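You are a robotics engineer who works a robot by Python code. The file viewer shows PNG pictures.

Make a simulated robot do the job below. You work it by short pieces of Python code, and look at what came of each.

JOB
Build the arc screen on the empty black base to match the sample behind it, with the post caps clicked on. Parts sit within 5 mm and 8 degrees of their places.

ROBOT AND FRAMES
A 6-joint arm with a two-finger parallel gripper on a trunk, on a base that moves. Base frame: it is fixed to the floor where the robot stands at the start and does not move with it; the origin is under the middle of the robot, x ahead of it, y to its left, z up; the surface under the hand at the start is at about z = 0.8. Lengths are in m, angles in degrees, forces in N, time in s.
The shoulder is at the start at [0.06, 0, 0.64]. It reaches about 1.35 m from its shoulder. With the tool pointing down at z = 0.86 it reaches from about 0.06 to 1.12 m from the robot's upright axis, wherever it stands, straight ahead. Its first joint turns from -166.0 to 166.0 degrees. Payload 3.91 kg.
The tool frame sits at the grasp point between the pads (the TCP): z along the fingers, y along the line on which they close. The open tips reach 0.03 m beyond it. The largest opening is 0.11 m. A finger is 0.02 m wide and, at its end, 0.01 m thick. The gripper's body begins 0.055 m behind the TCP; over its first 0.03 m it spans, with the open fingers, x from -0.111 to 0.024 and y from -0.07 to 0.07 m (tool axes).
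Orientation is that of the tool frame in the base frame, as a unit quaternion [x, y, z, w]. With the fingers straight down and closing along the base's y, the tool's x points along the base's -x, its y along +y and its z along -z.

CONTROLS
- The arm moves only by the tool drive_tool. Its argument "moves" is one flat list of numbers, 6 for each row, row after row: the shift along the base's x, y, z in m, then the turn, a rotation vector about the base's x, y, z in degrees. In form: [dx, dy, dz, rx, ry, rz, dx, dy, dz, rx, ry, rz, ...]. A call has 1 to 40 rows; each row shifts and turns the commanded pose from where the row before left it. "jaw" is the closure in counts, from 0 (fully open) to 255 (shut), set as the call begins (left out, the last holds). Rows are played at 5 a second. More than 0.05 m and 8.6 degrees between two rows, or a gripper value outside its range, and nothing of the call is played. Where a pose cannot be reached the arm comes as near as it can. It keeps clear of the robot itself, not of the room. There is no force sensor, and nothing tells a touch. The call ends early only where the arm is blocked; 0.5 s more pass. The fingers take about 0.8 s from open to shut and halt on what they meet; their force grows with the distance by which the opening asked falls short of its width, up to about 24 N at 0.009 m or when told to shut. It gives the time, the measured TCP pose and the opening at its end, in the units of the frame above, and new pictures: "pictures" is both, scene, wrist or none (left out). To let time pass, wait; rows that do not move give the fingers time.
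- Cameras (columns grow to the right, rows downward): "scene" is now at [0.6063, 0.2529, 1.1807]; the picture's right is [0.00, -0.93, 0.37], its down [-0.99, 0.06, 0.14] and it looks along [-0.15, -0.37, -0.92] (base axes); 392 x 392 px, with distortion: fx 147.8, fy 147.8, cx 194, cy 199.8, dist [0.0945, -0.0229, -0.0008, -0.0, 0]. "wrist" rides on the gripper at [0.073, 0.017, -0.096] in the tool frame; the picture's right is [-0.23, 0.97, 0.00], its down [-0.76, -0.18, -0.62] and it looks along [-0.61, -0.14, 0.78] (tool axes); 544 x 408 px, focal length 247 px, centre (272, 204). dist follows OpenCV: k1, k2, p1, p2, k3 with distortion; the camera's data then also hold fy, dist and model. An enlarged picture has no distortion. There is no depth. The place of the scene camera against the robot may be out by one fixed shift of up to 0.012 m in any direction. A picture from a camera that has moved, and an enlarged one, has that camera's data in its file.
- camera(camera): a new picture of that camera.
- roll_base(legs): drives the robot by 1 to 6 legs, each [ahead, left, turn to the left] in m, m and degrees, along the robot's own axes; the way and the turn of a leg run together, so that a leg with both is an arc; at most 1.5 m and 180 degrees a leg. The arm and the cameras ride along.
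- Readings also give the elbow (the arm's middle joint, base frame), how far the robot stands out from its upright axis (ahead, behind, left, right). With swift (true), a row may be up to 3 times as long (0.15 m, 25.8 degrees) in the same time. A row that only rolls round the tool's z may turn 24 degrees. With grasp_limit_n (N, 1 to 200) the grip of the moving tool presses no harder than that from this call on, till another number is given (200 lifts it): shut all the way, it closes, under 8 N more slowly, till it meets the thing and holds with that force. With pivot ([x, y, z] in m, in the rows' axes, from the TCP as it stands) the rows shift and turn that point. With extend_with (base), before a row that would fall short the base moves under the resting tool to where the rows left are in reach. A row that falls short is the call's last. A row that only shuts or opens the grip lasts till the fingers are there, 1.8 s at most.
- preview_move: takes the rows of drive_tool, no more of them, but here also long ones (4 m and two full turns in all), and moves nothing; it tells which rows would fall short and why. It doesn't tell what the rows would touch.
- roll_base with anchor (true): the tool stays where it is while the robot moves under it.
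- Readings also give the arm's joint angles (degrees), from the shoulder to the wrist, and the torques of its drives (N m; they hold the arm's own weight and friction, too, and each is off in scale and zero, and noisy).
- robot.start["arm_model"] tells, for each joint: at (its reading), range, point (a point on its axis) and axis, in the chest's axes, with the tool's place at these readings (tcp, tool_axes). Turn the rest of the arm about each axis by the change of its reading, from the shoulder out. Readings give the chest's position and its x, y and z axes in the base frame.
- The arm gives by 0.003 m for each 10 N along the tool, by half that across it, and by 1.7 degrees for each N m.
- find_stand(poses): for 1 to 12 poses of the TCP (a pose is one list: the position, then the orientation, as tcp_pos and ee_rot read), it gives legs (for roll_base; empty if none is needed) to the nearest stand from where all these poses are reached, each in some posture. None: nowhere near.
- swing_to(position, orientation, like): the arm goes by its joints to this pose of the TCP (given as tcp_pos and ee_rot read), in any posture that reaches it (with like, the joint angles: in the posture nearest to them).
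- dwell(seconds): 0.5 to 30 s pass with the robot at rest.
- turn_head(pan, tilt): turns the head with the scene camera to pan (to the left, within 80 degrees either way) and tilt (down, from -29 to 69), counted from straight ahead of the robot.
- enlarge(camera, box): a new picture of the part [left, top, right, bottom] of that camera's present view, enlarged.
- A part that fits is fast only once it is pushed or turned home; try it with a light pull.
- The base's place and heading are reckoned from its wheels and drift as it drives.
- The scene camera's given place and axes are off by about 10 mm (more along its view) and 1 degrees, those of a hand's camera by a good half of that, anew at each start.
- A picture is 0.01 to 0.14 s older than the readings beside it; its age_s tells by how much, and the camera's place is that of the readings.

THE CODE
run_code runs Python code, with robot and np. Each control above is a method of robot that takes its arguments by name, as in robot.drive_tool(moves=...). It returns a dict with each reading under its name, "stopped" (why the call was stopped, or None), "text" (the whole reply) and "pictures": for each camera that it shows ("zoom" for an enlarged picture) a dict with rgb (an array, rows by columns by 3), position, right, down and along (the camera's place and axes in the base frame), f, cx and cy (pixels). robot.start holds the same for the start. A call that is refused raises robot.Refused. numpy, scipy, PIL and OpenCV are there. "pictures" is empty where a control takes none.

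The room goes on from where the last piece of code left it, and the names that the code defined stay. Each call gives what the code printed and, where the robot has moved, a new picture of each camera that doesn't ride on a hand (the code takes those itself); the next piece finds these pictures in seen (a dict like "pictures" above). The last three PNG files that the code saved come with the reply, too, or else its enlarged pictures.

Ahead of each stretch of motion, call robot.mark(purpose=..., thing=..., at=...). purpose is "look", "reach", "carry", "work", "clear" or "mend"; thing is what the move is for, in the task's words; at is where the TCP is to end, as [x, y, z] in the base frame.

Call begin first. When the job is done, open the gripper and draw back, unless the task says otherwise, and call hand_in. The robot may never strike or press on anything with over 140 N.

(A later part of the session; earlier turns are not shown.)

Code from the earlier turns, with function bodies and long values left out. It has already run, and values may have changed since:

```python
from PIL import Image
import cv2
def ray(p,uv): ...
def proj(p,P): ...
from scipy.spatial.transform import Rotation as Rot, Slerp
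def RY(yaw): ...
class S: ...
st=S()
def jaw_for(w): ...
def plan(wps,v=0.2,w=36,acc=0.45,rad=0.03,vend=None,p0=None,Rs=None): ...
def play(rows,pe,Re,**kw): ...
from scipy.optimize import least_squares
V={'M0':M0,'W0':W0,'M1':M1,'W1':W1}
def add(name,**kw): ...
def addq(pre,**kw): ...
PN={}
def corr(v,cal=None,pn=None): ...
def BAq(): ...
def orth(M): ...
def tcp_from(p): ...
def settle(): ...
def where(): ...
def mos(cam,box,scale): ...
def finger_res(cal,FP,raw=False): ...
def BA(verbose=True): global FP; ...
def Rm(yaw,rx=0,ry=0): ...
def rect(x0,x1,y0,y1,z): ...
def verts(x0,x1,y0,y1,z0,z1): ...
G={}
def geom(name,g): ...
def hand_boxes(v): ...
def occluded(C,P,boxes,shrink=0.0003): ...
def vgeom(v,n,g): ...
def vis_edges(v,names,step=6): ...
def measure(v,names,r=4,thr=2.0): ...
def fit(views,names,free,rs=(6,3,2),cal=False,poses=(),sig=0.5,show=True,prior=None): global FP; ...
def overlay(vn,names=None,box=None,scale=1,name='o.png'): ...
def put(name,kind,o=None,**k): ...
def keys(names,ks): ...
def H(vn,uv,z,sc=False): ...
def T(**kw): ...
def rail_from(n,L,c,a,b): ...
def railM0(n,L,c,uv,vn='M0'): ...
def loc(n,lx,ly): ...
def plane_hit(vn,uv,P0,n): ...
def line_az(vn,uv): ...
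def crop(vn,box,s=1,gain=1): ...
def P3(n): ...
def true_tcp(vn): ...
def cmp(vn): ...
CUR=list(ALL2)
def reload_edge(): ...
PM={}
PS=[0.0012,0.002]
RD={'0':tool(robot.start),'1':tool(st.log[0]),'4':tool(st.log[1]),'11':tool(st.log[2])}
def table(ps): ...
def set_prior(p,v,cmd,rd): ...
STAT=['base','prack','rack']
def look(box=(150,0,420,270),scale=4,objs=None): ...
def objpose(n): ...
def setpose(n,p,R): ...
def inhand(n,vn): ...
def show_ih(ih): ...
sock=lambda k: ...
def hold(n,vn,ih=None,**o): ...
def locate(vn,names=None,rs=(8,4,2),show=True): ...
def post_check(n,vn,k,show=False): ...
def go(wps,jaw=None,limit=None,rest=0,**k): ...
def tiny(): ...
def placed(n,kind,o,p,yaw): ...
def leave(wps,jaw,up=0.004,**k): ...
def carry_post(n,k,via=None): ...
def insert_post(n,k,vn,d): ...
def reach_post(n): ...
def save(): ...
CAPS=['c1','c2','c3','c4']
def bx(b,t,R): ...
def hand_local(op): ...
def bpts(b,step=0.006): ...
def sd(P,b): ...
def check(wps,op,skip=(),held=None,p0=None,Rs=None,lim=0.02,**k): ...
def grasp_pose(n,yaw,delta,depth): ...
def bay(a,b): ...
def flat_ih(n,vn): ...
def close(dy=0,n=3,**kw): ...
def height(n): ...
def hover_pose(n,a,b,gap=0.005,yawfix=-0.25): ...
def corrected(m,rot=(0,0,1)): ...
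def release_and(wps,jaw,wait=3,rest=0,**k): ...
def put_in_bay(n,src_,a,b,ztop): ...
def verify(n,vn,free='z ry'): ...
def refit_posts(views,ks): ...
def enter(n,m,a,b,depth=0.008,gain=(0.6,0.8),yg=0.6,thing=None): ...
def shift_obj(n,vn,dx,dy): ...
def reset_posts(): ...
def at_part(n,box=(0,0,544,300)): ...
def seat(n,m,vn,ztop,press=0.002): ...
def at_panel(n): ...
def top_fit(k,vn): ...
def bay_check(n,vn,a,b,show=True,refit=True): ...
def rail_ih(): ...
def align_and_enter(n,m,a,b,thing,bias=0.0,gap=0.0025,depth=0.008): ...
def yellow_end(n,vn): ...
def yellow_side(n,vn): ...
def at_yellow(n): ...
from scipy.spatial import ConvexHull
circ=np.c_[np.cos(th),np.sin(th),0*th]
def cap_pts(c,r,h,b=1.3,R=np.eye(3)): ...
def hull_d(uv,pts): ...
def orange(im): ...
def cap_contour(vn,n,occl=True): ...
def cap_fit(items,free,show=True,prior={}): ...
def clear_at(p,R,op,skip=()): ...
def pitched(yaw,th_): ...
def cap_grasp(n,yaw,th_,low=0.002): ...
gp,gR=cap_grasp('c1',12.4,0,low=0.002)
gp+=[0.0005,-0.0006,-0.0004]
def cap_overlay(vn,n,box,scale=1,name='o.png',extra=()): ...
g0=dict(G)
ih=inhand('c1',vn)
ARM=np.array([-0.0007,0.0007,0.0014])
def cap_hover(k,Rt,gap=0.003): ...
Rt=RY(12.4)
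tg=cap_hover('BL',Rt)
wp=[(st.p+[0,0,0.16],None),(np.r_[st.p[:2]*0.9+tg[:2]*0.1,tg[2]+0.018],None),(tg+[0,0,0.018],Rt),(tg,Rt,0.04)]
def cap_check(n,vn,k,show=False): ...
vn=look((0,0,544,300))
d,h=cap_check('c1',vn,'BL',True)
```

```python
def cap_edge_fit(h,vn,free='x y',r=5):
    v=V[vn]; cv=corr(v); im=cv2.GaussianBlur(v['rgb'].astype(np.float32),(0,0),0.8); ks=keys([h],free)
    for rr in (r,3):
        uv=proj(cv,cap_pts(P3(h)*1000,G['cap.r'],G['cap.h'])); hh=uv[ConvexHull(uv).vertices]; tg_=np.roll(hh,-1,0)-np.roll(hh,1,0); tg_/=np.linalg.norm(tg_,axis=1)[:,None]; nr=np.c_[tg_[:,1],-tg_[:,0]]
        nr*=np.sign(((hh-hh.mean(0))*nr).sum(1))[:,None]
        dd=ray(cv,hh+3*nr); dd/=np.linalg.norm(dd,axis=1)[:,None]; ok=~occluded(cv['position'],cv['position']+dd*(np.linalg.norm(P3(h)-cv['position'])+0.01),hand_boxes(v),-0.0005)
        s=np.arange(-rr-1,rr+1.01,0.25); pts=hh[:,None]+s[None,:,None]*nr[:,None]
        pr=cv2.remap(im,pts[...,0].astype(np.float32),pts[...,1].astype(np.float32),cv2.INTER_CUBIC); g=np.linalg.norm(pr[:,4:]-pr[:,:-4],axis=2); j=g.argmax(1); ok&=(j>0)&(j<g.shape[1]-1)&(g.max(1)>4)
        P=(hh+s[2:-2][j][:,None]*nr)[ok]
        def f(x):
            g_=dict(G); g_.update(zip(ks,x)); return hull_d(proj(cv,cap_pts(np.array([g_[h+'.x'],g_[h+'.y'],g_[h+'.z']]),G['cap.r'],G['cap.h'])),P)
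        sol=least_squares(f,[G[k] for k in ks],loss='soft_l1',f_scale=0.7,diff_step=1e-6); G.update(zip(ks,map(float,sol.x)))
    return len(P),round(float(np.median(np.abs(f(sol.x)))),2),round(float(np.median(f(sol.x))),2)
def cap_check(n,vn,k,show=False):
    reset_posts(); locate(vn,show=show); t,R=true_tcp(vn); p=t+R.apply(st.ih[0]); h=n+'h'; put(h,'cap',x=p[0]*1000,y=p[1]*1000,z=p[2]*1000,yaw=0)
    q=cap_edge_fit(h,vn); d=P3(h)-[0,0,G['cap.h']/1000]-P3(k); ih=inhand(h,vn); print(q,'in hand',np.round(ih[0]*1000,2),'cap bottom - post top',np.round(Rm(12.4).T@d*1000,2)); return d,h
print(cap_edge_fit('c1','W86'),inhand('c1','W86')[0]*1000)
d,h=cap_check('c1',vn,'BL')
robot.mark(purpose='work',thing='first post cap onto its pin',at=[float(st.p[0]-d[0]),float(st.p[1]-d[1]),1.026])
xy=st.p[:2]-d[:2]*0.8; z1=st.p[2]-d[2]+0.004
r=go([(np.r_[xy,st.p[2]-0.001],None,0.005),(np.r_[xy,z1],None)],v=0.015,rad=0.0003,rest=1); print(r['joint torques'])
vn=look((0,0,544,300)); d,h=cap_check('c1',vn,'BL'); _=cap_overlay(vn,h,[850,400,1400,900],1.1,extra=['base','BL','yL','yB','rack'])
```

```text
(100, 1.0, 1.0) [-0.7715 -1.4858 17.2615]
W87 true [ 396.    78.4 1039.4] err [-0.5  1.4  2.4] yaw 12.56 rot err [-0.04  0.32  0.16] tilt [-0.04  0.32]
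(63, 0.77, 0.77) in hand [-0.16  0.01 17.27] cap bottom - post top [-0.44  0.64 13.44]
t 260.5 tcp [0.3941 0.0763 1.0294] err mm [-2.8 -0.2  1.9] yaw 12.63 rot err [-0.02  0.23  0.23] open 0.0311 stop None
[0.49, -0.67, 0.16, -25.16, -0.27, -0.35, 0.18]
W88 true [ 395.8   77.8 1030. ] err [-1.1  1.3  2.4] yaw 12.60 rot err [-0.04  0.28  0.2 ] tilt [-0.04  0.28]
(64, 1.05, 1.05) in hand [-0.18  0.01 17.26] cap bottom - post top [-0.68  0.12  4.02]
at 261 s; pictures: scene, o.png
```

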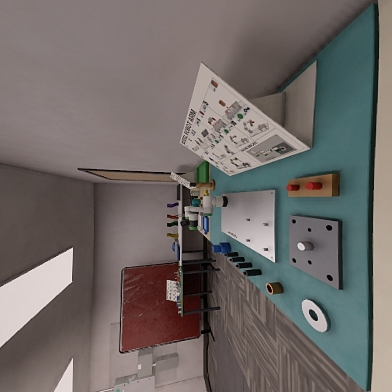

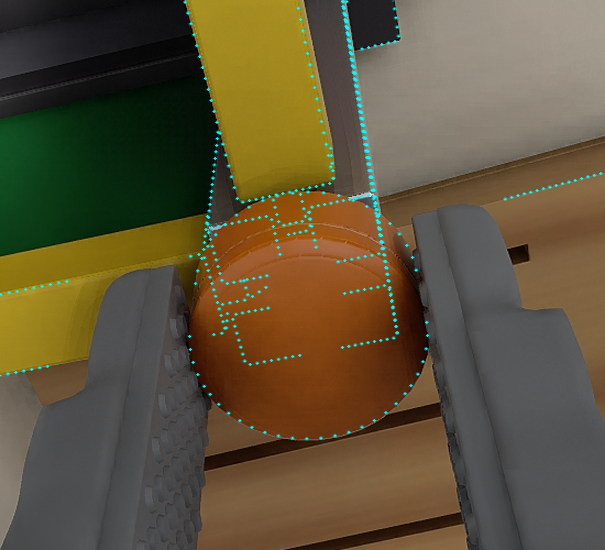

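```python
G['cap.r']=15.95; st.ih=(inhand(h,vn)[0],st.ih[1])
z_contact=st.p[2]-d[2]; xy=st.p[:2]-d[:2]*0.5
r=go([(np.r_[xy,z_contact-0.007],None)],v=0.012,rest=2); print(r['joint torques'])
vn=look((0,0,544,300)); d,h=cap_check('c1',vn,'BL'); print(cap_edge_fit(h,vn,'z'),G[h+'.z'],inhand(h,vn)[0]*1000)
_=cap_overlay(vn,h,[850,400,1400,900],1.0,extra=['base','yL','yB','rack'])
```

```text
t 262.0 tcp [0.3943 0.0769 1.0253] err mm [-3.   0.3  8.8] yaw 12.52 rot err [0.1  0.13 0.12] open 0.0308 stop None
[0.13, 4.59, 0.24, -14.95, -0.46, -0.51, 0.14]
W89 true [ 397.4   76.7 1020.1] err [0.1 0.2 3.6] yaw 12.33 rot err [ 0.32 -0.03 -0.08] tilt [ 0.32 -0.03]
(61, 1.34, 1.32) in hand [-1.08  0.07 17.27] cap bottom - post top [ 1.62 -1.11 -5.85]
(66, 1.25, 1.25) 1003.2852761034621 [-1.0778  0.0698 16.7991]
at 262 s; pictures: scene, o.png
```

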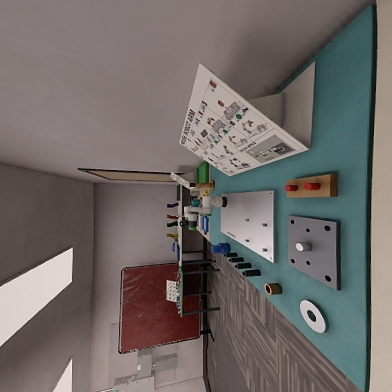

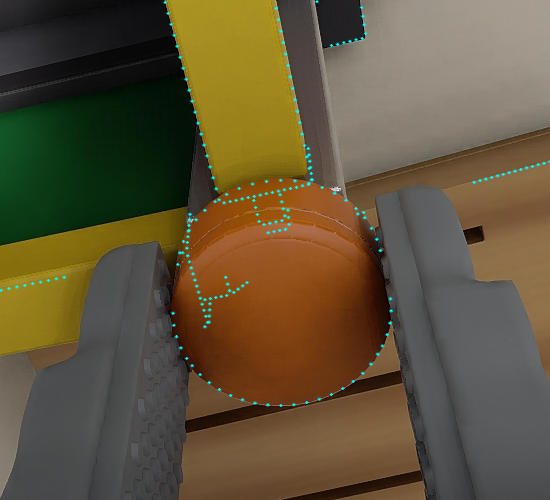

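```python
def prior_from_readings(vn):
    v=V[vn]; p=v['pose']; t,R=v['tcp']; PM[p]=np.r_[0.5*(RD[p][0]-t)+[0.001,0.0006,0.0],0.5*(RD[p][1]*R.inv()).as_rotvec()]; PN[p]=PM[p].copy()
def cap_state(n,vn,k):
    reset_posts(); prior_from_readings(vn); PS[0]=0.0012; locate(vn); PS[0]=0.0006
    t,R=true_tcp(vn); p=t+R.apply(st.ih[0]); h=n+'h'; put(h,'cap',x=p[0]*1000,y=p[1]*1000,z=p[2]*1000,yaw=0)
    q=cap_edge_fit(h,vn,'z',r=9); print(q,'cap top z %.1f'%G[h+'.z'],'in hand',np.round(inhand(h,vn)[0]*1000,2)); return h
h=cap_state('c1',vn,'BL')
o1=cap_overlay(vn,h,[850,400,1400,900],1.0,name=None,extra=['base','yL','yB','rack']); Image.fromarray(np.hstack([crop('W88',[850,400,1400,900]),o1])).save('o.png')
```

```text
W89:99/0.81

pose 89 [0.44 0.25 1.19] [-0.031  0.01  -0.012]
W89 true [ 395.7   77.5 1025.8] err [-1.5  1.   9.3] yaw 12.53 rot err [0.04 0.12 0.13] tilt [0.04 0.12]
(62, 0.49, 0.24) cap top z 1010.3 in hand [-0.18  0.01 15.54]
at 262 s; pictures: o.png
```

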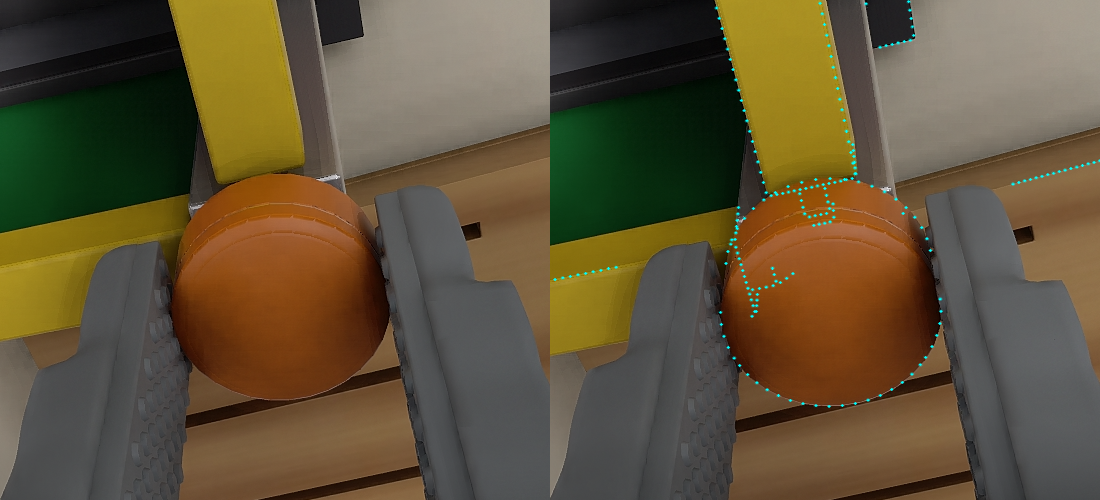

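```python
st.ih=(inhand(h,vn)[0],st.ih[1]); v_press=vn
robot.mark(purpose='work',thing='light pull on the first post cap',at=[float(st.p[0]),float(st.p[1]),1.029])
z_neutral=1.0258-0.0018
r=go([(np.r_[st.p[:2],z_neutral+0.0035],None)],v=0.015,rest=2); print(r['joint torques'])
vn=look((0,0,544,300)); h=cap_state('c1',vn,'BL')
Image.fromarray(np.hstack([crop(v_press,[980,500,1260,720],2),crop(vn,[980,500,1260,720],2)])).save('o.png')
```

```text
t 263.3 tcp [0.3959 0.0771 1.028 ] err mm [-1.4  0.5  0.5] yaw 12.63 rot err [0.09 0.24 0.23] open 0.0311 stop None
[0.27, -0.15, 0.24, -26.48, -0.38, -0.18, 0.2]
W90:114/0.99

pose 90 [1.17 1.04 1.07] [0.019 0.105 0.01 ]
W90 true [ 396.2   77.5 1029.5] err [-1.  1.  2.] yaw 12.53 rot err [0.02 0.29 0.13] tilt [0.02 0.29]
(64, 0.44, 0.13) cap top z 1013.8 in hand [-0.18  0.01 15.69]
at 263 s; pictures: scene, o.png
```

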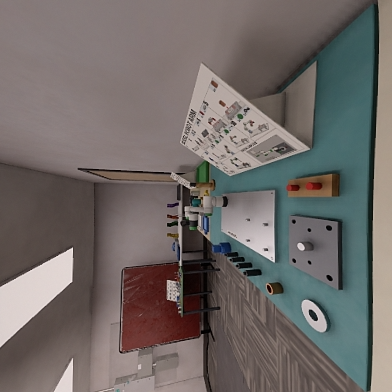

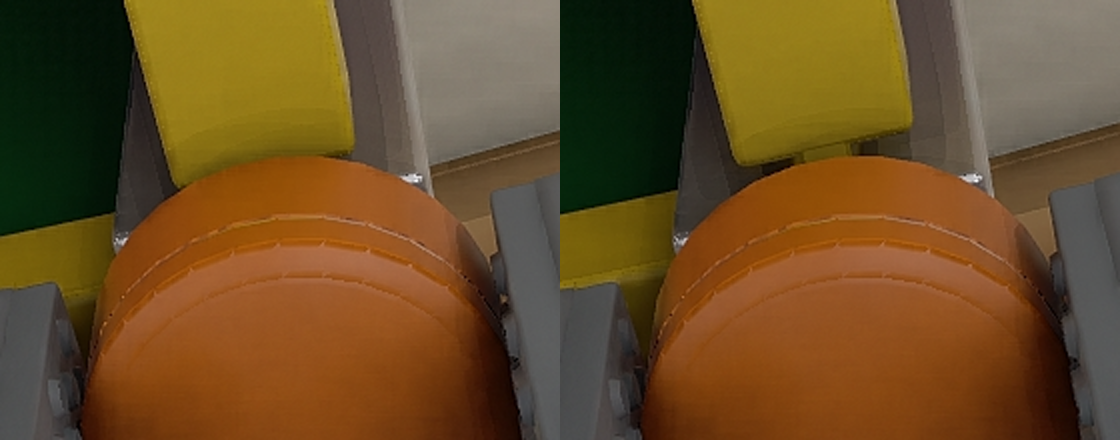

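```python
robot.mark(purpose='work',thing='seat the capped post again',at=[float(st.p[0]),float(st.p[1]),1.025])
r=go([(np.r_[st.p[:2],z_neutral-0.004],None)],v=0.02,rest=1); print(r['joint torques'])
def cap_placed(k):
    put('k'+k+'c','cap',x=G[k+'.x'],y=G[k+'.y'],z=1009.3,yaw=0); CUR.append('k'+k+'c'); save()
cap_placed('BL')
def reach_cap(n,yaw,via,thing):
    gp,gR=cap_grasp(n,yaw,0,low=0.002); gp+=[0.0008,-0.0012,-0.0004]; print(gp)
    wp=[(np.r_[st.p[:2],1.066],None,0.15)]+via+[(np.r_[gp[:2],0.93],gR),(gp,gR,0.09)]
    return gp,gR,wp
gp,gR,wp=reach_cap('c2',12.4,[([0.33,0.15,1.06],None),([0.29,0.176,1.0],None)],'second')
check(wp,0.055,lim=0.03,rad=0.025)
```

```text
t 264.0 tcp [0.3951 0.0768 1.0251] err mm [-2.2  0.2  5.1] yaw 12.63 rot err [0.1  0.13 0.23] open 0.0311 stop None
[0.06, 2.2, 0.05, -19.87, -0.38, -0.28, 0.19]
[0.2863 0.1772 0.8311]
16 rows; tip/yB 1.7@0, tip/table 2.1@15, tip/kBLc 8.6@0, tip/c2 10.2@14, tip/BL 14.3@0, tip/cB 15.6@0, fin/kBLc 16.4@0, fin/c2 19.7@15, tip/yL 19.7@0, tip/c3 25.0@14, fin/c3 25.5@15, tip/cL 28.7@0, fin/BL 29.6@0
at 264 s; pictures: scene
```

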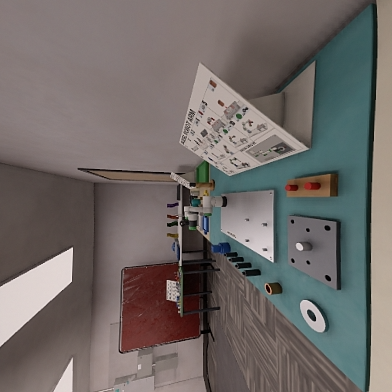

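```python
def unload_and_leave(wp_fn,jaw,z_neutral,thing,at,**k):
    robot.mark(purpose='clear',thing='post cap',at=[float(st.p[0]),float(st.p[1]),1.066])
    go([(np.r_[st.p[:2],z_neutral-0.0003],None)],v=0.03)
    robot.mark(purpose='reach',thing=thing,at=list(map(float,at)))
    rows,pe,Re=plan(wp_fn,**k); return play(np.r_[np.zeros((1,6)),rows,np.zeros((2,6))],pe,Re,jaw=jaw)
r=unload_and_leave(wp,jaw_for(0.055),z_neutral,'second post cap',gp,rad=0.025)
def at_cap(n):
    vn=look((0,0,544,300)); cmp(vn); G[n+'.z']=813.9
    t,R=true_tcp(vn); G[n+'.z']=t[2]*1000-17.3 if abs(t[2]*1000-17.3-813.9)<0.01 else 813.9
    for i in range(2): cap_fit({n:[vn]},keys([n],'x y'),show=False)
    q=cap_edge_fit(n,vn); ih=inhand(n,vn); print(q,np.round(ih[0]*1000,2)); st.ih=(ih[0]-[0,ih[0][1],0],ih[1]); return vn,ih[0][1]
vn,dy=at_cap('c2')
def carry_cap(n,k,dy,Rt,via,thing):
    tg=cap_hover(k,Rt); robot.mark(purpose='carry',thing=thing,at=[float(tg[0]),float(tg[1]),float(tg[2]-0.012)])
    r=close(dy*0.8); wp=via(tg)+[(tg+[0,0,0.02],Rt),(tg,Rt,0.04)]
    check(wp,0.032,held=(n,st.ih),lim=0.02)
    r=go(wp,rest=3); CUR.remove(n); vn=look((0,0,544,300)); d,h=cap_check(n,vn,k,True); return vn,d,h
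ARM=np.array([-0.0007,0.0010,0.0020])
vn,d,h=carry_cap('c2','FL',dy,RY(12.4),lambda tg:[(st.p+[0,0,0.15],None),(np.r_[st.p[:2]*0.8+tg[:2]*0.2,tg[2]+0.02],None)],'second post cap')
_=cap_overlay(vn,h,[700,250,1500,950],0.9,extra=['base','FL','yL','yB'])
```

```text
t 264.5 tcp [0.3951 0.0768 1.0251] err mm [-2.2  0.2  1.4] yaw 12.63 rot err [0.1  0.13 0.23] open 0.0311 stop None
t 268.4 tcp [0.284  0.178  0.8351] err mm [-2.3  0.8  4. ] yaw 12.63 rot err [0.09 0.24 0.23] open 0.055 stop None
W91 true [285.5 177.6 832.1] err [-0.7  0.4  1. ] yaw 12.55 rot err [0.09 0.12 0.15] tilt [0.09 0.12]
(100, 0.25, -0.04) [-0.6  -0.74 18.15]
t 269.4 tcp [0.2845 0.1758 0.8344] err mm [-1.9 -0.8  3.3] yaw 12.63 rot err [0.09 0.24 0.23] open 0.0307 stop None
14 rows; held/FL 0.5@13, held/table 2.6@0, tip/table 5.4@0, tip/FL 11.3@13, held/yL 12.9@13, tip/yL 17.9@13
t 273.7 tcp [0.2598 0.0468 1.0397] err mm [-0.1  0.5  2.4] yaw 12.52 rot err [-0.01  0.11  0.12] open 0.0307 stop None
W92:134/0.90

pose 92 [ 1.01 -0.5  -0.32] [-0.204  0.036  0.152]
W92 true [ 259.8   47.8 1039.3] err [-0.1  1.5  2. ] yaw 12.68 rot err [-0.01  0.15  0.28] tilt [-0.01  0.15]
(64, 0.31, 0.3) in hand [-1.05  0.05 18.15] cap bottom - post top [ 1.1   0.44 12.04]
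at 274 s; pictures: scene, o.png
```

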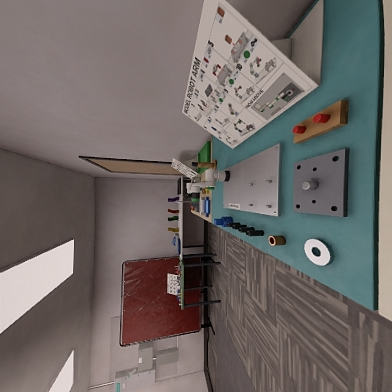

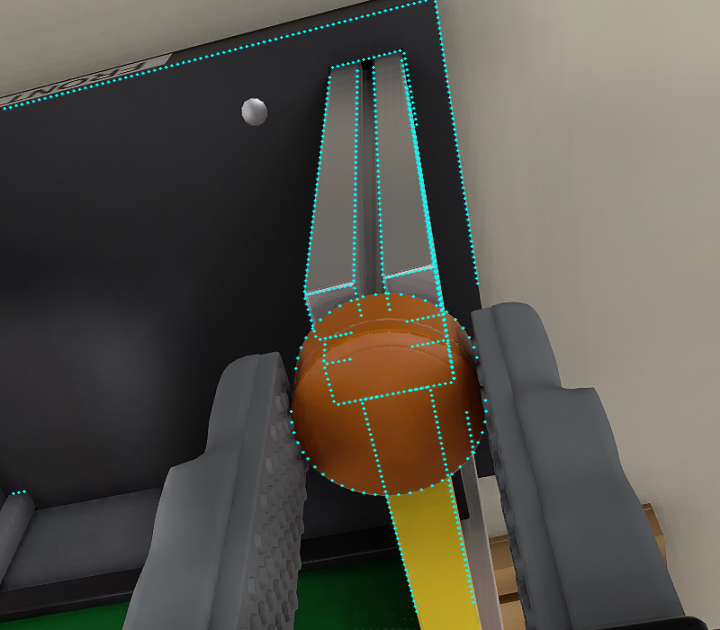

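```python
def cap_on(n,k,vn,d,h,thing):
    st.ih=(inhand(h,vn)[0],st.ih[1])
    robot.mark(purpose='work',thing=thing+' onto its pin',at=[float(st.p[0]-d[0]),float(st.p[1]-d[1]),float(st.p[2]-d[2])])
    xy=st.p[:2]-d[:2]*0.8; z1=st.p[2]-d[2]+0.0045
    r=go([(np.r_[xy,st.p[2]-0.001],None,0.005),(np.r_[xy,z1],None)],v=0.015,rad=0.0003,rest=1); print(r['joint torques'])
    vn=look((0,0,544,300)); d,h=cap_check(n,vn,k); return vn,d,h
def cap_press(n,k,vn,d,h,thing,box=(980,480,1260,720)):
    st.ih=(inhand(h,vn)[0],st.ih[1]); zc=st.p[2]-d[2]; xy=st.p[:2]-d[:2]*0.5; ez=true_tcp(vn)[0][2]-st.p[2]
    robot.mark(purpose='work',thing='press '+thing+' home',at=[float(xy[0]),float(xy[1]),float(zc)])
    r=go([(np.r_[xy,zc-0.007],None)],v=0.014,rest=1); print(r['joint torques'])
    v1=look((0,0,544,300)); h=cap_state(n,v1,k); st.ih=(inhand(h,v1)[0],st.ih[1]); zn=true_tcp(v1)[0][2]-ez
    robot.mark(purpose='work',thing='light pull on '+thing,at=[float(xy[0]),float(xy[1]),float(zn+0.0025)])
    r=go([(np.r_[xy,zn+0.003],None)],v=0.02,rest=1); print(r['joint torques'])
    v2=look((0,0,544,300)); h=cap_state(n,v2,k)
    Image.fromarray(np.hstack([crop(v1,box,2),crop(v2,box,2)])).save('o.png'); return zn
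vn,d,h=cap_on('c2','FL',vn,d,h,'second post cap')
assert d[2]<0.0058 and np.abs(d[:2]).max()<0.0013
zn=cap_press('c2','FL',vn,d,h,'second post cap')
```

```text
t 274.9 tcp [0.2579 0.0464 1.031 ] err mm [-1.2  0.7  1.3] yaw 12.52 rot err [-0.01  0.11  0.12] open 0.0307 stop None
[-0.04, 10.23, 0.09, -24.66, -0.29, -0.36, 0.22]
W93 true [ 259.4   47.1 1031.4] err [0.2 1.3 1.7] yaw 12.60 rot err [-0.05  0.25  0.2 ] tilt [-0.05  0.25]
(63, 0.5, 0.04) in hand [-1.02  0.   18.15] cap bottom - post top [ 0.43 -0.23  4.15]
t 276.1 tcp [0.2577 0.047  1.027 ] err mm [-1.2  1.2  8.4] yaw 12.52 rot err [ 0.13 -0.1   0.12] open 0.0306 stop None
[-0.14, 13.57, 0.13, -13.21, -0.53, -0.22, 0.22]
W94:123/1.04

pose 94 [1.64 1.57 0.81] [-0.134  0.245  0.022]
W94 true [ 259.2   46.9 1027.6] err [0.3 1.1 9. ] yaw 12.51 rot err [0.08 0.13 0.11] tilt [0.08 0.13]
(62, 0.38, 0.02) cap top z 1009.7 in hand [-1.02  0.   17.94]
t 277.1 tcp [0.258  0.0443 1.0305] err mm [-0.9 -1.5  1.6] yaw 12.52 rot err [0.23 0.02 0.12] open 0.0303 stop None
[0.55, 10.25, 0.22, -25.97, -0.24, -0.17, 0.14]
W95:125/1.29

pose 95 [ 0.77 -0.22 -1.07] [-0.054  0.212  0.017]
W95 true [ 259.    46.8 1030. ] err [0.2 1.  1.1] yaw 12.55 rot err [0.1  0.27 0.15] tilt [0.1  0.27]
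(63, 0.44, 0.19) cap top z 1012.5 in hand [-1.02  0.   17.51]
at 277 s; pictures: scene, o.png
```

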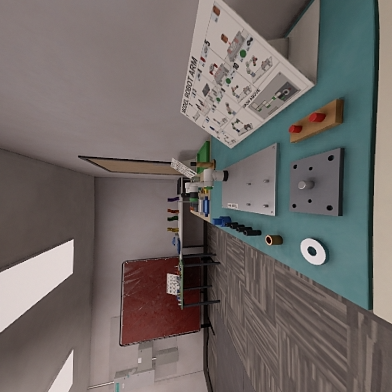

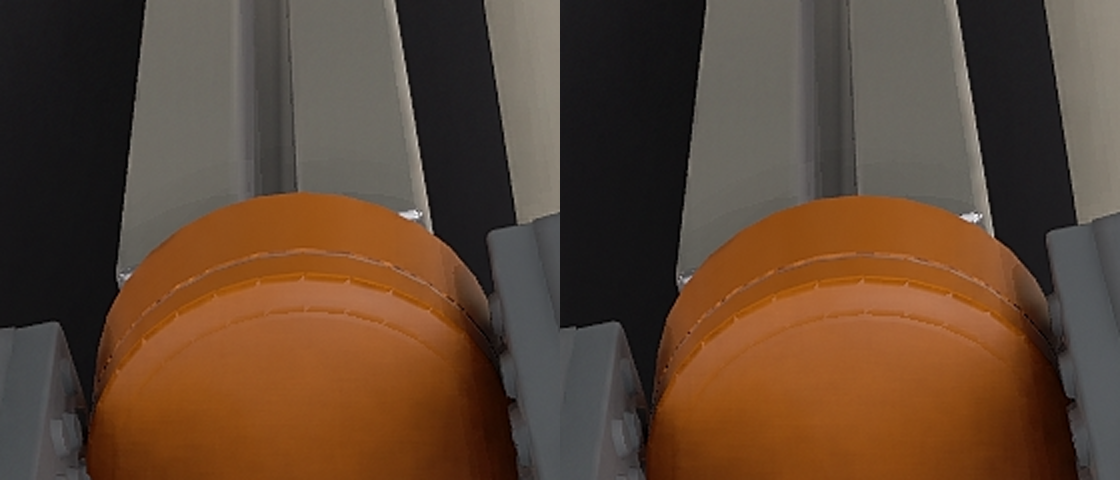

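```python
def reseat(zn):
    robot.mark(purpose='work',thing='seat the capped post again',at=[float(st.p[0]),float(st.p[1]),float(zn)])
    r=go([(np.r_[st.p[:2],zn-0.003],None)],v=0.02,rest=1); print(r['joint torques'])
reseat(zn); cap_placed('FL')
gp,gR,wp=reach_cap('c3',12.4,[([0.265,0.16,1.05],None),([0.271,0.245,0.98],None)],'third')
check(wp,0.055,lim=0.03,rad=0.025)
r=unload_and_leave(wp,jaw_for(0.055),zn,'third post cap',gp,rad=0.025)
vn,dy=at_cap('c3'); assert abs(dy)<0.004 and abs(st.ih[0][0])<0.003
vn,d,h=carry_cap('c3','FR',dy,RY(12.4),lambda tg:[(st.p+[0,0,0.10],None),([0.285,0.15,1.062],None),([0.297,-0.02,1.066],None)],'third post cap')
_=cap_overlay(vn,h,[700,250,1500,950],0.7,extra=['base','FR','yR','yB'])
```

```text
t 277.7 tcp [0.2572 0.046  1.0275] err mm [-1.7  0.2  4.6] yaw 12.52 rot err [0.11 0.01 0.12] open 0.0303 stop None
[0.93, 11.35, 0.18, -20.86, -0.24, -0.25, 0.14]
[0.2722 0.2541 0.8311]
16 rows; tip/table 2.1@15, tip/kFLc 8.7@0, tip/c3 10.2@14, tip/FL 14.5@0, fin/kFLc 19.2@0, fin/c3 19.9@15, tip/yL 20.4@0
t 278.2 tcp [0.2572 0.0458 1.0275] err mm [-1.7 -0.   1.9] yaw 12.52 rot err [0.11 0.01 0.12] open 0.0303 stop None
t 283.0 tcp [0.2718 0.2537 0.8324] err mm [-0.4 -0.4  1.3] yaw 12.52 rot err [0.1  0.13 0.12] open 0.0547 stop None
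W96 true [272.1 254.  831.5] err [-0.2 -0.1  0.4] yaw 12.48 rot err [0.06 0.07 0.08] tilt [0.06 0.07]
(100, 1.01, 1.0) [-0.15 -0.53 17.56]
t 284.0 tcp [0.2717 0.2538 0.8321] err mm [-0.6  0.1  1. ] yaw 12.52 rot err [0.09 0.24 0.12] open 0.0311 stop None
19 rows; held/FR 0.5@18, held/table 3.5@0, tip/table 5.7@0, tip/FR 11.2@18, held/yR 12.9@18, tip/yR 17.2@18
t 288.7 tcp [ 0.3017 -0.1482  1.0372] err mm [-1.9  0.2  0.5] yaw 12.52 rot err [0.09 0.24 0.12] open 0.0311 stop None
W97:116/0.76

pose 97 [ 1.91  0.96 -0.58] [-0.087  0.079 -0.022]
W97 true [ 303.4 -147.2 1036.4] err [-0.2  1.2 -0.3] yaw 12.43 rot err [-0.05  0.28  0.03] tilt [-0.05  0.28]
(64, 0.97, 0.97) in hand [-0.57 -0.07 17.56] cap bottom - post top [0.88 0.02 9.74]
at 289 s; pictures: scene, o.png
```

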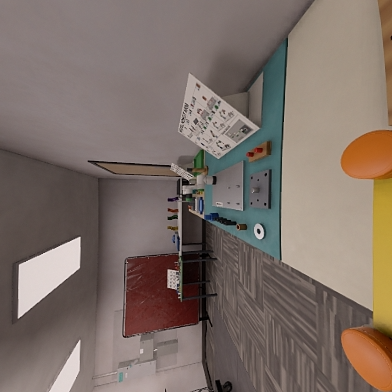

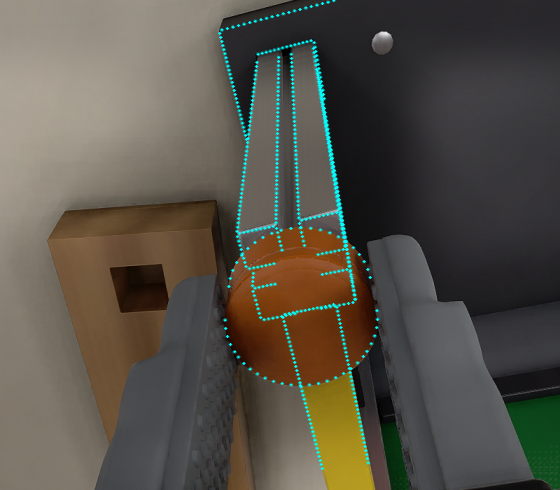

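```python
st.ih=(st.ih[0]*[0,0,1]-[0,0,0.0008],st.ih[1]); d,h=cap_check('c3',vn,'FR')
vn,d,h=cap_on('c3','FR',vn,d,h,'third post cap')
assert d[2]<0.0058 and np.abs(d[:2]).max()<0.0013
zn=cap_press('c3','FR',vn,d,h,'third post cap')
```

```text
W97 true [ 303.8 -147.2 1036.7] err [0.2 1.2 0. ] yaw 12.46 rot err [-0.07  0.4   0.06] tilt [-0.07  0.4 ]
(64, 0.28, 0.28) in hand [-0.11  0.05 16.76] cap bottom - post top [ 0.79  0.1  10.82]
t 289.7 tcp [ 0.3008 -0.1481  1.0329] err mm [-2.2  0.5  2.6] yaw 12.52 rot err [0.09 0.24 0.12] open 0.0311 stop None
[-0.37, 4.32, -0.06, -24.79, -0.2, -0.29, 0.23]
W98 true [ 303.3 -147.4 1031.3] err [0.3 1.2 0.9] yaw 12.47 rot err [-0.08  0.39  0.07] tilt [-0.08  0.39]
(64, 0.38, 0.32) in hand [-0.11  0.06 16.76] cap bottom - post top [ 0.18 -0.03  5.43]
t 290.9 tcp [ 0.3012 -0.1477  1.0265] err mm [-1.7  0.9  8.6] yaw 12.52 rot err [0.11 0.01 0.12] open 0.0311 stop None
[0.41, 8.44, 0.09, -13.62, -0.02, -0.15, 0.19]
W99:97/0.59

pose 99 [ 2.49  0.09 -1.68] [-0.13   0.04  -0.157]
W99 true [ 302.3 -147.1 1024.7] err [-0.6  1.5  6.8] yaw 12.41 rot err [-0.09  0.01  0.01] tilt [-0.09  0.01]
(64, 0.37, 0.24) cap top z 1008.1 in hand [-0.11  0.06 16.63]
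t 291.9 tcp [ 0.3017 -0.148   1.0286] err mm [-1.2  0.6  1.8] yaw 12.52 rot err [0.1  0.13 0.12] open 0.0311 stop None
[-0.4, 4.18, 0.1, -26.28, -0.26, -0.03, 0.21]
W100:101/0.64

pose 100 [ 1.46 -0.69 -0.8 ] [-0.112 -0.028 -0.107]
W100 true [ 302.7 -147.2 1026.3] err [-0.2  1.4 -0.4] yaw 12.39 rot err [-0.01  0.23 -0.01] tilt [-0.01  0.23]
(64, 0.25, 0.25) cap top z 1009.6 in hand [-0.11  0.06 16.68]
at 292 s; pictures: scene, o.png
```

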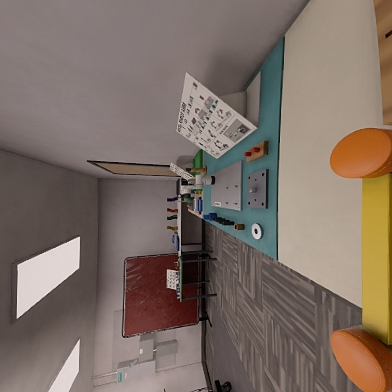

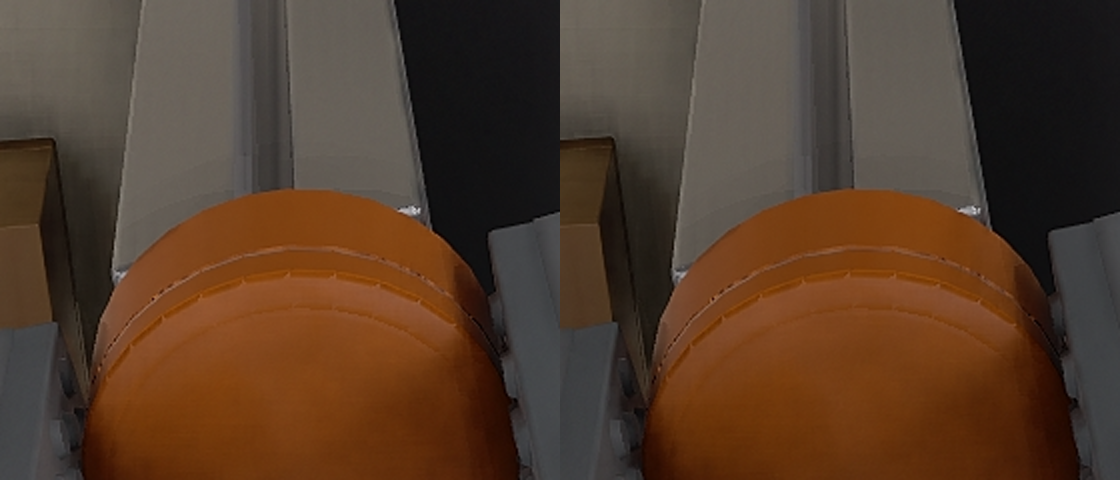

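```python
zn+=0.0008; reseat(zn); cap_placed('FR')
gp,gR=cap_grasp('c4',12.3,36,low=0.002); print(gp)
pre=gp-gR.apply([0,0,0.085])+[0,0,0.015]; print(pre)
wp=[(np.r_[st.p[:2],1.068],None,0.15),([0.47,-0.09,1.075],pitched(12.3,10)),([0.66,-0.03,1.04],pitched(12.3,29)),(pre,gR)]
check(wp,0.052,lim=0.035,rad=0.03)
check([(gp-gR.apply([0,0,0.02])+[0,0,0.01],gR),(gp,gR)],0.052,p0=pre,Rs=gR,lim=0.035)
rows,_,_=plan(wp+[(gp,gR)]); print(robot.preview_move(moves=[float(x) for x in rows[:40].ravel()])['text']); tiny()
```

```text
t 292.5 tcp [ 0.3032 -0.148   1.0263] err mm [0.3 0.6 4.7] yaw 12.52 rot err [-0.01  0.11  0.12] open 0.0311 stop None
[-0.06, 5.9, 0.06, -20.87, -0.07, -0.11, 0.22]
[0.794  0.0023 0.8316]
[ 0.7452 -0.0083  0.9154]
18 rows; tip/kFRc 7.3@0, tip/FR 13.0@0, fin/kFRc 17.2@0, tip/yR 18.5@0, tip/cR 28.4@0, fin/FR 29.5@0, body/scFL 33.7@14
5 rows; tip/table 2.5@4, tip/c4 10.0@4, head/backwall 13.3@4, wcam/rack 15.5@4, fin/rack 17.4@4, fin/c4 20.9@4, tip/rack 23.5@4, fin/table 26.2@4, body/scFL 34.8@0
every row is in reach
at 293 s; pictures: scene, t.png
```

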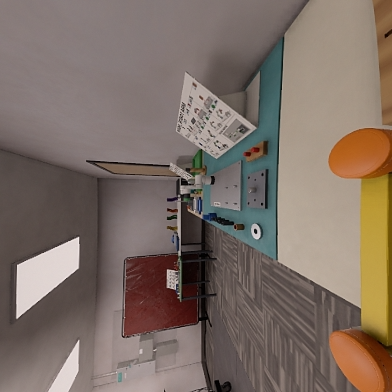

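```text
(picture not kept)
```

```python
robot.mark(purpose='clear',thing='post cap',at=[float(st.p[0]),float(st.p[1]),1.066])
go([(np.r_[st.p[:2],zn-0.0003],None)],v=0.03)
robot.mark(purpose='reach',thing='fourth post cap',at=list(map(float,gp)))
r=release_and(wp,jaw_for(0.052),wait=1,rest=1,rad=0.03); print(r['text'])
ahead=r['stands out'][0]+0.0016-st.p[0]
M=gR.as_matrix(); hb=hand_local(0.052); print('ahead measured %.4f'%ahead,'model',{k:round(float((bpts(b)@M.T)[:,0].max()),4) for k,b in hb.items()})
vn=look((0,0,544,300)); locate(vn,[m for m in CUR if m in STAT+['sb','sBL','sFL']]); 
for i in range(2): cap_fit({'c4':[vn]},keys(['c4'],'x y'),show=i)
_=cap_overlay(vn,'c4',[300,100,1900,1150],0.6,extra=['rack','sb','sBL'])
```

```text
t 293.1 tcp [ 0.3029 -0.148   1.0263] err mm [-0.   0.6  2. ] yaw 12.52 rot err [-0.01  0.11  0.12] open 0.0311 stop None
t 297.6 tcp [ 0.7447 -0.0079  0.9173] err mm [-0.5  0.4  1.9] yaw 12.38 rot err [-0.17  0.13  0.08] open 0.0518 stop None
time_s: 297.6
tcp_pos: [0.7447, -0.0079, 0.9173]
ee_rot: [-0.103, 0.946, 0.032, 0.306]
opening: 0.0518
joint angles: [3.5, -1.0, 0.0, 111.5, 15.8, 35.6, -26.0]
joint torques: [0.34, -18.92, 0.0, -25.06, 0.06, -1.11, 0.19]
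elbow: [0.0937, -0.0024, 1.2311]
joints allow a turn about the tool's z of: [200.0, -140.0]
robot x, y, heading: [0.0016, 0.0019, 0.0]
stands out: [0.787, 0.305, 0.305, 0.305]
chest position: [0.0615, 0.0001, 0.6391]
chest axes: [[1.0, 0.0, -0.003], [0.0, 1.0, 0.0001], [0.003, -0.0001, 1.0]]
head pan, tilt: [79.0, -0.1]
ahead measured 0.0434 model {'palm': -0.0009, 'body': -0.004, 'wrist': -0.036, 'wcam': -0.0696, 'head': 0.0674, 'tip+1': 0.0196, 'fin+1': 0.0032, 'tip-1': 0.033, 'fin-1': 0.0179}
W101:31/0.47

pose 101 [ 1.41 -1.22 -0.05] [ 0.048  0.116 -0.292]
W101 true [745.3  -8.6 916.9] err [ 0.1 -0.3  1.5] yaw 12.19 rot err [-0.08  0.19 -0.11] tilt [  7.52 -35.  ]
{'c4.x': 809.8, 'c4.y': 5.75}
c4/W101:124/0.5
at 298 s; pictures: scene, o.png
```

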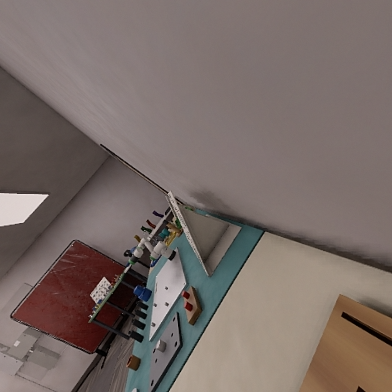

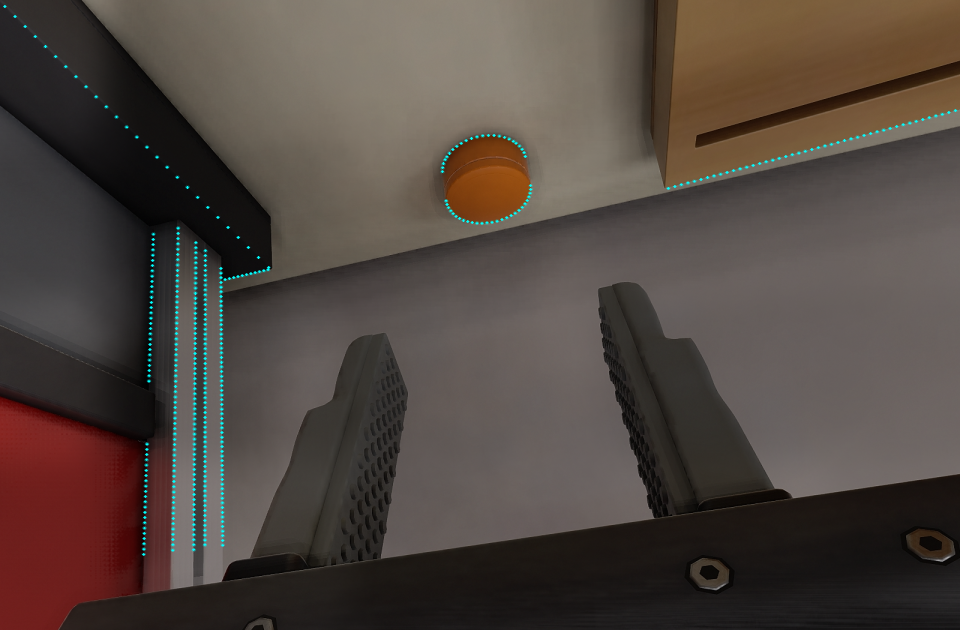

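```python
gp,gR=cap_grasp('c4',12.3,37,low=0.0012); gp=gp+Rm(12.3)[:,0]*0.003+[0,0.0002,-0.0005]
wp=[(gp-gR.apply([0,0,0.02])+[0,0,0.012],gR,0.1),(gp,gR,0.05)]; check(wp,0.052,lim=0.025)
r=go(wp,rest=2,rad=0.012); print(r['joint torques'])
vn=look((0,0,544,300)); locate(vn,[m for m in CUR if m in STAT+['sb','sBL','sFL']])
G['c4.z']=813.9
for i in range(2): cap_fit({'c4':[vn]},keys(['c4'],'x y'),show=False)
print(cap_edge_fit('c4',vn),P3('c4')); g0=dict(G); print(cap_edge_fit('c4',vn,'x y z'),P3('c4')); show_ih(inhand('c4',vn)); G.update(g0); show_ih(inhand('c4',vn))
_=cap_overlay(vn,'c4',[700,350,1600,1000],1.0,extra=['rack','sb','sBL'])
```

```text
8 rows; tip/table 1.2@7, tip/c4 9.8@6, head/backwall 12.1@7, wcam/rack 12.9@7, fin/rack 17.4@7, fin/c4 18.5@7, tip/rack 23.5@7, fin/table 24.6@7
t 299.7 tcp [0.7968 0.0033 0.8325] err mm [-0.6  0.   2.3] yaw 12.49 rot err [0.04 0.17 0.19] open 0.0518 stop None
[0.69, -23.39, 0.04, -24.73, 0.01, -1.16, 0.24]
W102:23/0.20

pose 102 [ 0.57  0.07 -1.5 ] [-0.001  0.094 -0.042]
W102 true [797.3   3.6 831.1] err [-0.1  0.3  0.9] yaw 12.27 rot err [ 0.01  0.09 -0.03] tilt [  7.87 -36.06]
(75, 0.9, 0.8) [0.8089 0.0054 0.8139]
(101, 0.7, 0.06) [0.8066 0.0051 0.8153]
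in hand mm [ 1.98 -0.45 18.32] rot [ 0.16 36.91  0.07]
in hand mm [ 0.95 -0.66 20.81] rot [ 0.16 36.91  0.07]
at 300 s; pictures: scene, o.png
```

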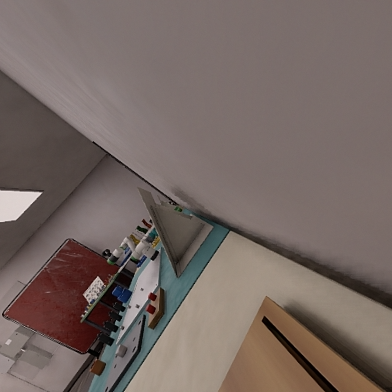

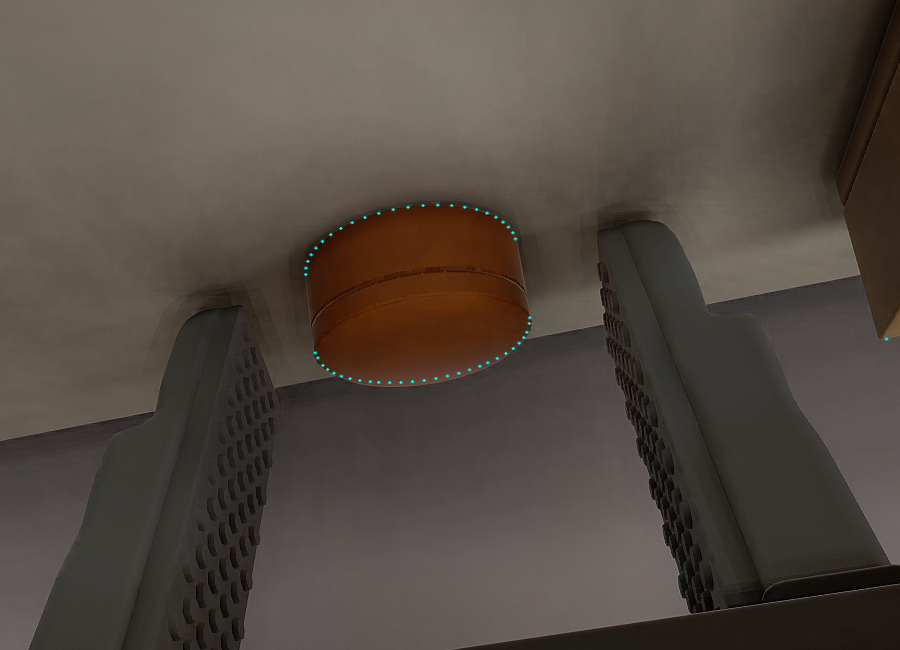

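```python
def cap_side_fit(c0,vn,r,mask_hand=True,use_top=False):
    """fit the centre of the cap's bottom from its two flanks and its bottom rim"""
    v=V[vn]; cv=corr(v); im=cv2.GaussianBlur(v['rgb'].astype(np.float32),(0,0),0.8); c=np.array(c0,float)
    def hull(c): 
        uv=proj(cv,(np.concatenate([circ*(r-0.2),circ*r+[0,0,0.3],circ*r+[0,0,11]])+c)/1000); return uv,ConvexHull(uv).vertices
    for rr in (6,3):
        uv,vi=hull(c); S_=[]
        for i,j in zip(vi,np.roll(vi,-1)):
            if i>=192 and j>=192: continue
            L=np.linalg.norm(uv[j]-uv[i]); t=(uv[j]-uv[i])/L; n=np.array([t[1],-t[0]]); n*=np.sign(n@(uv[i]-uv.mean(0)))
            for s in (np.arange(max(1,int(L/4)))+0.5)/max(1,int(L/4)): S_.append((uv[i]+s*(uv[j]-uv[i]),n))
        hh=np.array([a for a,b in S_]); nr=np.array([b for a,b in S_])
        dd=ray(cv,hh+3*nr); dd/=np.linalg.norm(dd,axis=1)[:,None]; ok=~occluded(cv['position'],cv['position']+dd*(np.linalg.norm(c/1000-cv['position'])+0.01),hand_boxes(v),-0.0005)
        s=np.arange(-rr-1,rr+1.01,0.125); pts=hh[:,None]+s[None,:,None]*nr[:,None]
        pr=cv2.remap(im,pts[...,0].astype(np.float32),pts[...,1].astype(np.float32),cv2.INTER_CUBIC); g=np.linalg.norm(pr[:,8:]-pr[:,:-8],axis=2); j=g.argmax(1); ok&=(j>0)&(j<g.shape[1]-1)&(g.max(1)>3)
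        P=(hh+s[4:-4][j][:,None]*nr)[ok]
        sol=least_squares(lambda x:hull_d(hull(x)[0],P),c,loss='soft_l1',f_scale=0.5,diff_step=1e-6); c=sol.x
    return c,len(P),np.median(np.abs(sol.fun))
for r_ in (15.95,16.0):
    print('r',r_)
    for n,v_ in (('c1','W86'),('c2','W91'),('c3','W96'),('c4','W102'),('c4','W101')):
        c,k,e=cap_side_fit(P3(n)*1000-[0,0,14.5],v_,r_); t,R=true_tcp(v_); print(n,v_,np.round(c,2),k,round(e,2),'in hand',np.round(R.inv().apply(c/1000-t)*1000,2))
tiny()
```

```text
r 15.95
c1 W86 [360.15 170.69 799.09] 59 0.31 in hand [-0.97 -1.59 32.07]
c2 W91 [286.53 177.08 798.84] 60 0.24 in hand [-0.91 -0.84 33.21]
c3 W96 [271.82 253.49 800.22] 60 0.25 in hand [ 0.32 -0.49 31.25]
c4 W102 [807.52   5.27 800.15] 78 0.6 in hand [10.32 -0.52 30.97]
c4 W101 [808.06   5.5  799.61] 67 0.28 in hand [ 16.42   0.62 132.74]
r 16.0
c1 W86 [360.41 170.71 798.65] 59 0.25 in hand [-1.23 -1.63 32.51]
c2 W91 [286.78 177.1  798.39] 59 0.17 in hand [-1.17 -0.88 33.65]
c3 W96 [272.04 253.5  799.84] 60 0.25 in hand [ 0.1  -0.53 31.62]
c4 W102 [807.95   5.32 799.94] 78 0.56 in hand [10.11 -0.56 31.4 ]
c4 W101 [808.62   5.58 799.14] 67 0.26 in hand [ 16.24   0.58 133.45]
at 300 s; pictures: t.png
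```

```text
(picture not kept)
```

```python
RC=15.97; c,k,e=cap_side_fit(P3('c4')*1000-[0,0,14.5],'W102',RC); c[2]-=0.15; t,R=true_tcp('W102'); b_ih=R.inv().apply(c/1000-t); dy=b_ih[1]; b_ih[1]=0; print(b_ih*1000)
up_ih=R.inv().apply([0,0,1]); st.ih=(b_ih+up_ih*G['cap.h']/1000,R.inv()*Rot.from_euler('z',12.4,degrees=True))
Rt=pitched(-8,37); reset_posts(); ARM=np.array([-0.0002,0.0008,0.001])
tg=np.r_[P3('BR')[:2],1.0035+0.0045]-Rt.apply(b_ih)-ARM; print(tg)
robot.mark(purpose='carry',thing='fourth post cap',at=[float(tg[0]),float(tg[1]),float(tg[2]-0.013)])
wp=[(st.p-gR.apply([0,0,0.015])+[0,0,0.02],None,0.08),(st.p+[-0.05,-0.008,0.12],None),([0.62,-0.04,1.065],pitched(5,37)),(tg+[0,0,0.024],Rt),(tg,Rt,0.04)]
check(wp,0.032,held=('c4',st.ih),lim=0.025); check([(tg-[0,0,0.014],Rt)],0.052,skip=['c4'],p0=tg,Rs=Rt,lim=0.025)
rows,_,_=plan(wp); print(robot.preview_move(moves=[float(x) for x in rows[:40].ravel()])['text']); tiny()
```

```text
[10.3216  0.     31.2739]
[ 0.4288 -0.1169  1.0382]
19 rows; held/BR 3.1@18, held/table 3.3@0, tip/table 4.6@0, tip/BR 11.2@18, head/backwall 13.0@0, wcam/rack 15.3@0, held/yR 15.4@18, held/yB 15.4@18, tip/yB 16.6@18, tip/yR 20.1@18
2 rows; tip/yB 3.1@1, tip/BR 10.9@1, tip/cB 17.7@1, tip/yR 18.4@1, wcam/kFRc 24.8@1
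every row is in reach
at 300 s; pictures: scene, t.png
```

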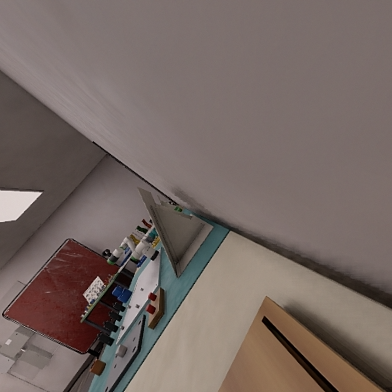

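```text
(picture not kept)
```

```python
r=close(dy*0.8)
wp[0]=(st.p-gR.apply([0,0,0.015])+[0,0,0.02],None,0.08)
r=go(wp,rest=3); CUR.remove('c4')
def cap4_check(vn,readings=False):
    reset_posts()
    if readings: prior_from_readings(vn); PS[0]=0.0012
    locate(vn); PS[0]=0.0006; t,R=true_tcp(vn); c,k,e=cap_side_fit((t+R.apply(b_ih))*1000,vn,RC); ih=R.inv().apply(c/1000-t)
    print('fit in hand',np.round(ih*1000,2),k,round(e,2),'fit - post top',np.round(c-P3('BR')*1000,2),'grip-based',np.round((t+R.apply(b_ih)-P3('BR'))*1000,2))
    put('c4h','cap',x=c[0],y=c[1],z=c[2]+G['cap.h'],yaw=0); return c/1000-P3('BR'),t+R.apply(b_ih)-P3('BR')
vn=look((0,0,544,300)); d1,d2=cap4_check(vn)
_=cap_overlay(vn,'c4h',[650,150,1650,950],1.0,extra=['base','BR','yR','yB','prack'])
```

```text
t 300.7 tcp [0.7962 0.0026 0.8311] err mm [-1.3 -0.2  0.9] yaw 12.49 rot err [0.04 0.17 0.19] open 0.031 stop None
t 305.2 tcp [ 0.4268 -0.1175  1.0404] err mm [-2.  -0.6  2.2] yaw -7.84 rot err [0.09 0.05 0.16] open 0.031 stop None
W103:72/1.02

pose 103 [ 1.51 -0.38 -0.9 ] [-0.055 -0.015  0.034]
W103 true [ 428.9 -116.3 1040. ] err [0.1 0.5 1.8] yaw -7.94 rot err [0.08 0.07 0.06] tilt [ -5.03 -36.57]
fit in hand [10.22 -0.15 30.8 ] 42 0.21 fit - post top [ 0.06 -0.34 14.76] grip-based [ 0.28 -0.21 14.32]
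at 305 s; pictures: scene, o.png
```

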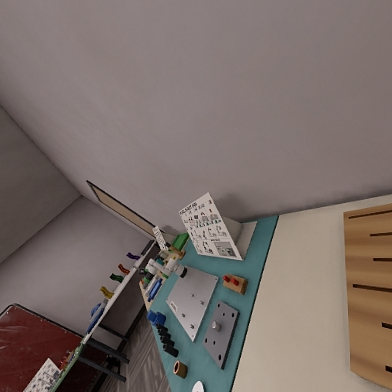

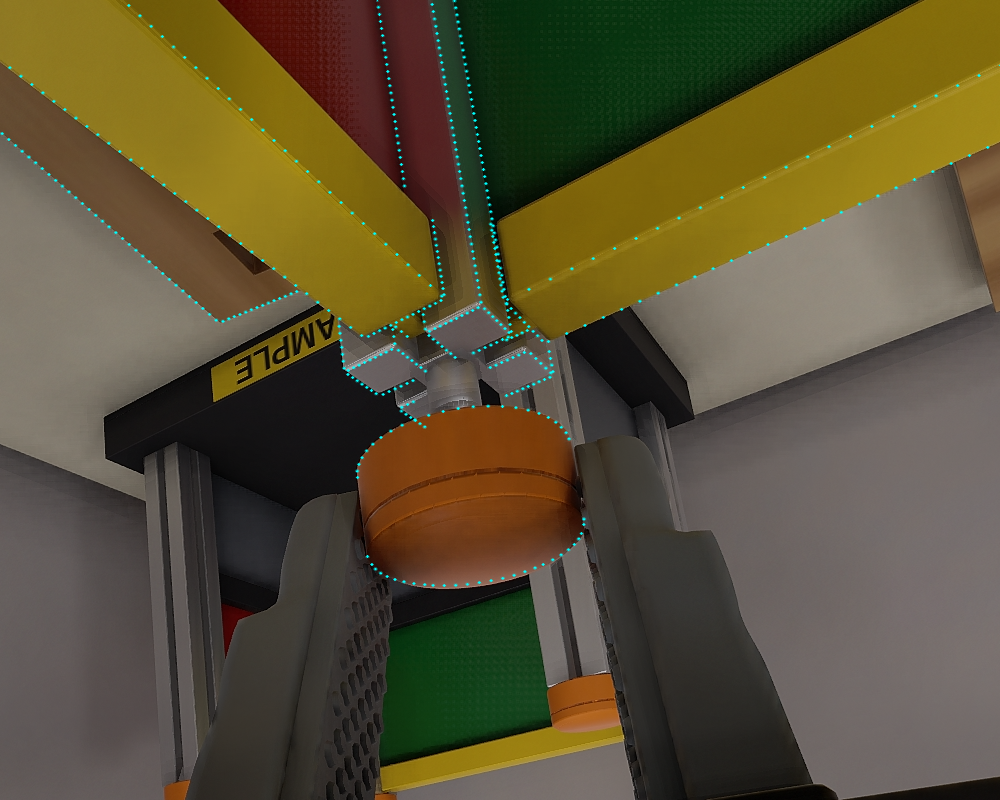

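```python
d=(d1+d2)/2
robot.mark(purpose='work',thing='fourth post cap onto its pin',at=[float(st.p[0]),float(st.p[1]),float(st.p[2]-d[2])])
xy=st.p[:2]-d[:2]*0.7
r=go([(np.r_[xy,st.p[2]-0.002],None,0.01),(np.r_[xy,st.p[2]-d[2]+0.004],None)],v=0.015,rad=0.0003,rest=1); print(r['joint torques'])
vn=look((0,0,544,300)); d1,d2=cap4_check(vn); v0=vn
_=cap_overlay(vn,'c4h',[900,380,1350,800],1.4,extra=['BR'])
```

```text
t 306.5 tcp [ 0.427  -0.1167  1.0307] err mm [-1.7 -0.   3.1] yaw -7.84 rot err [0.09 0.05 0.16] open 0.031 stop None
[0.52, 5.86, -0.07, -26.08, -0.02, -1.04, 0.27]
W104:31/0.94

pose 104 [ 0.47  0.75 -1.08] [-0.264 -0.221 -0.078]
W104 true [ 427.4 -115.7 1028.5] err [-1.3  0.9  0.9] yaw -7.92 rot err [-0.09 -0.27  0.08] tilt [ -5.19 -36.92]
fit in hand [10.41 -0.07 30.46] 44 0.28 fit - post top [-1.68  0.31  3.55] grip-based [-1.11  0.3   2.95]
at 306 s; pictures: scene, o.png
```

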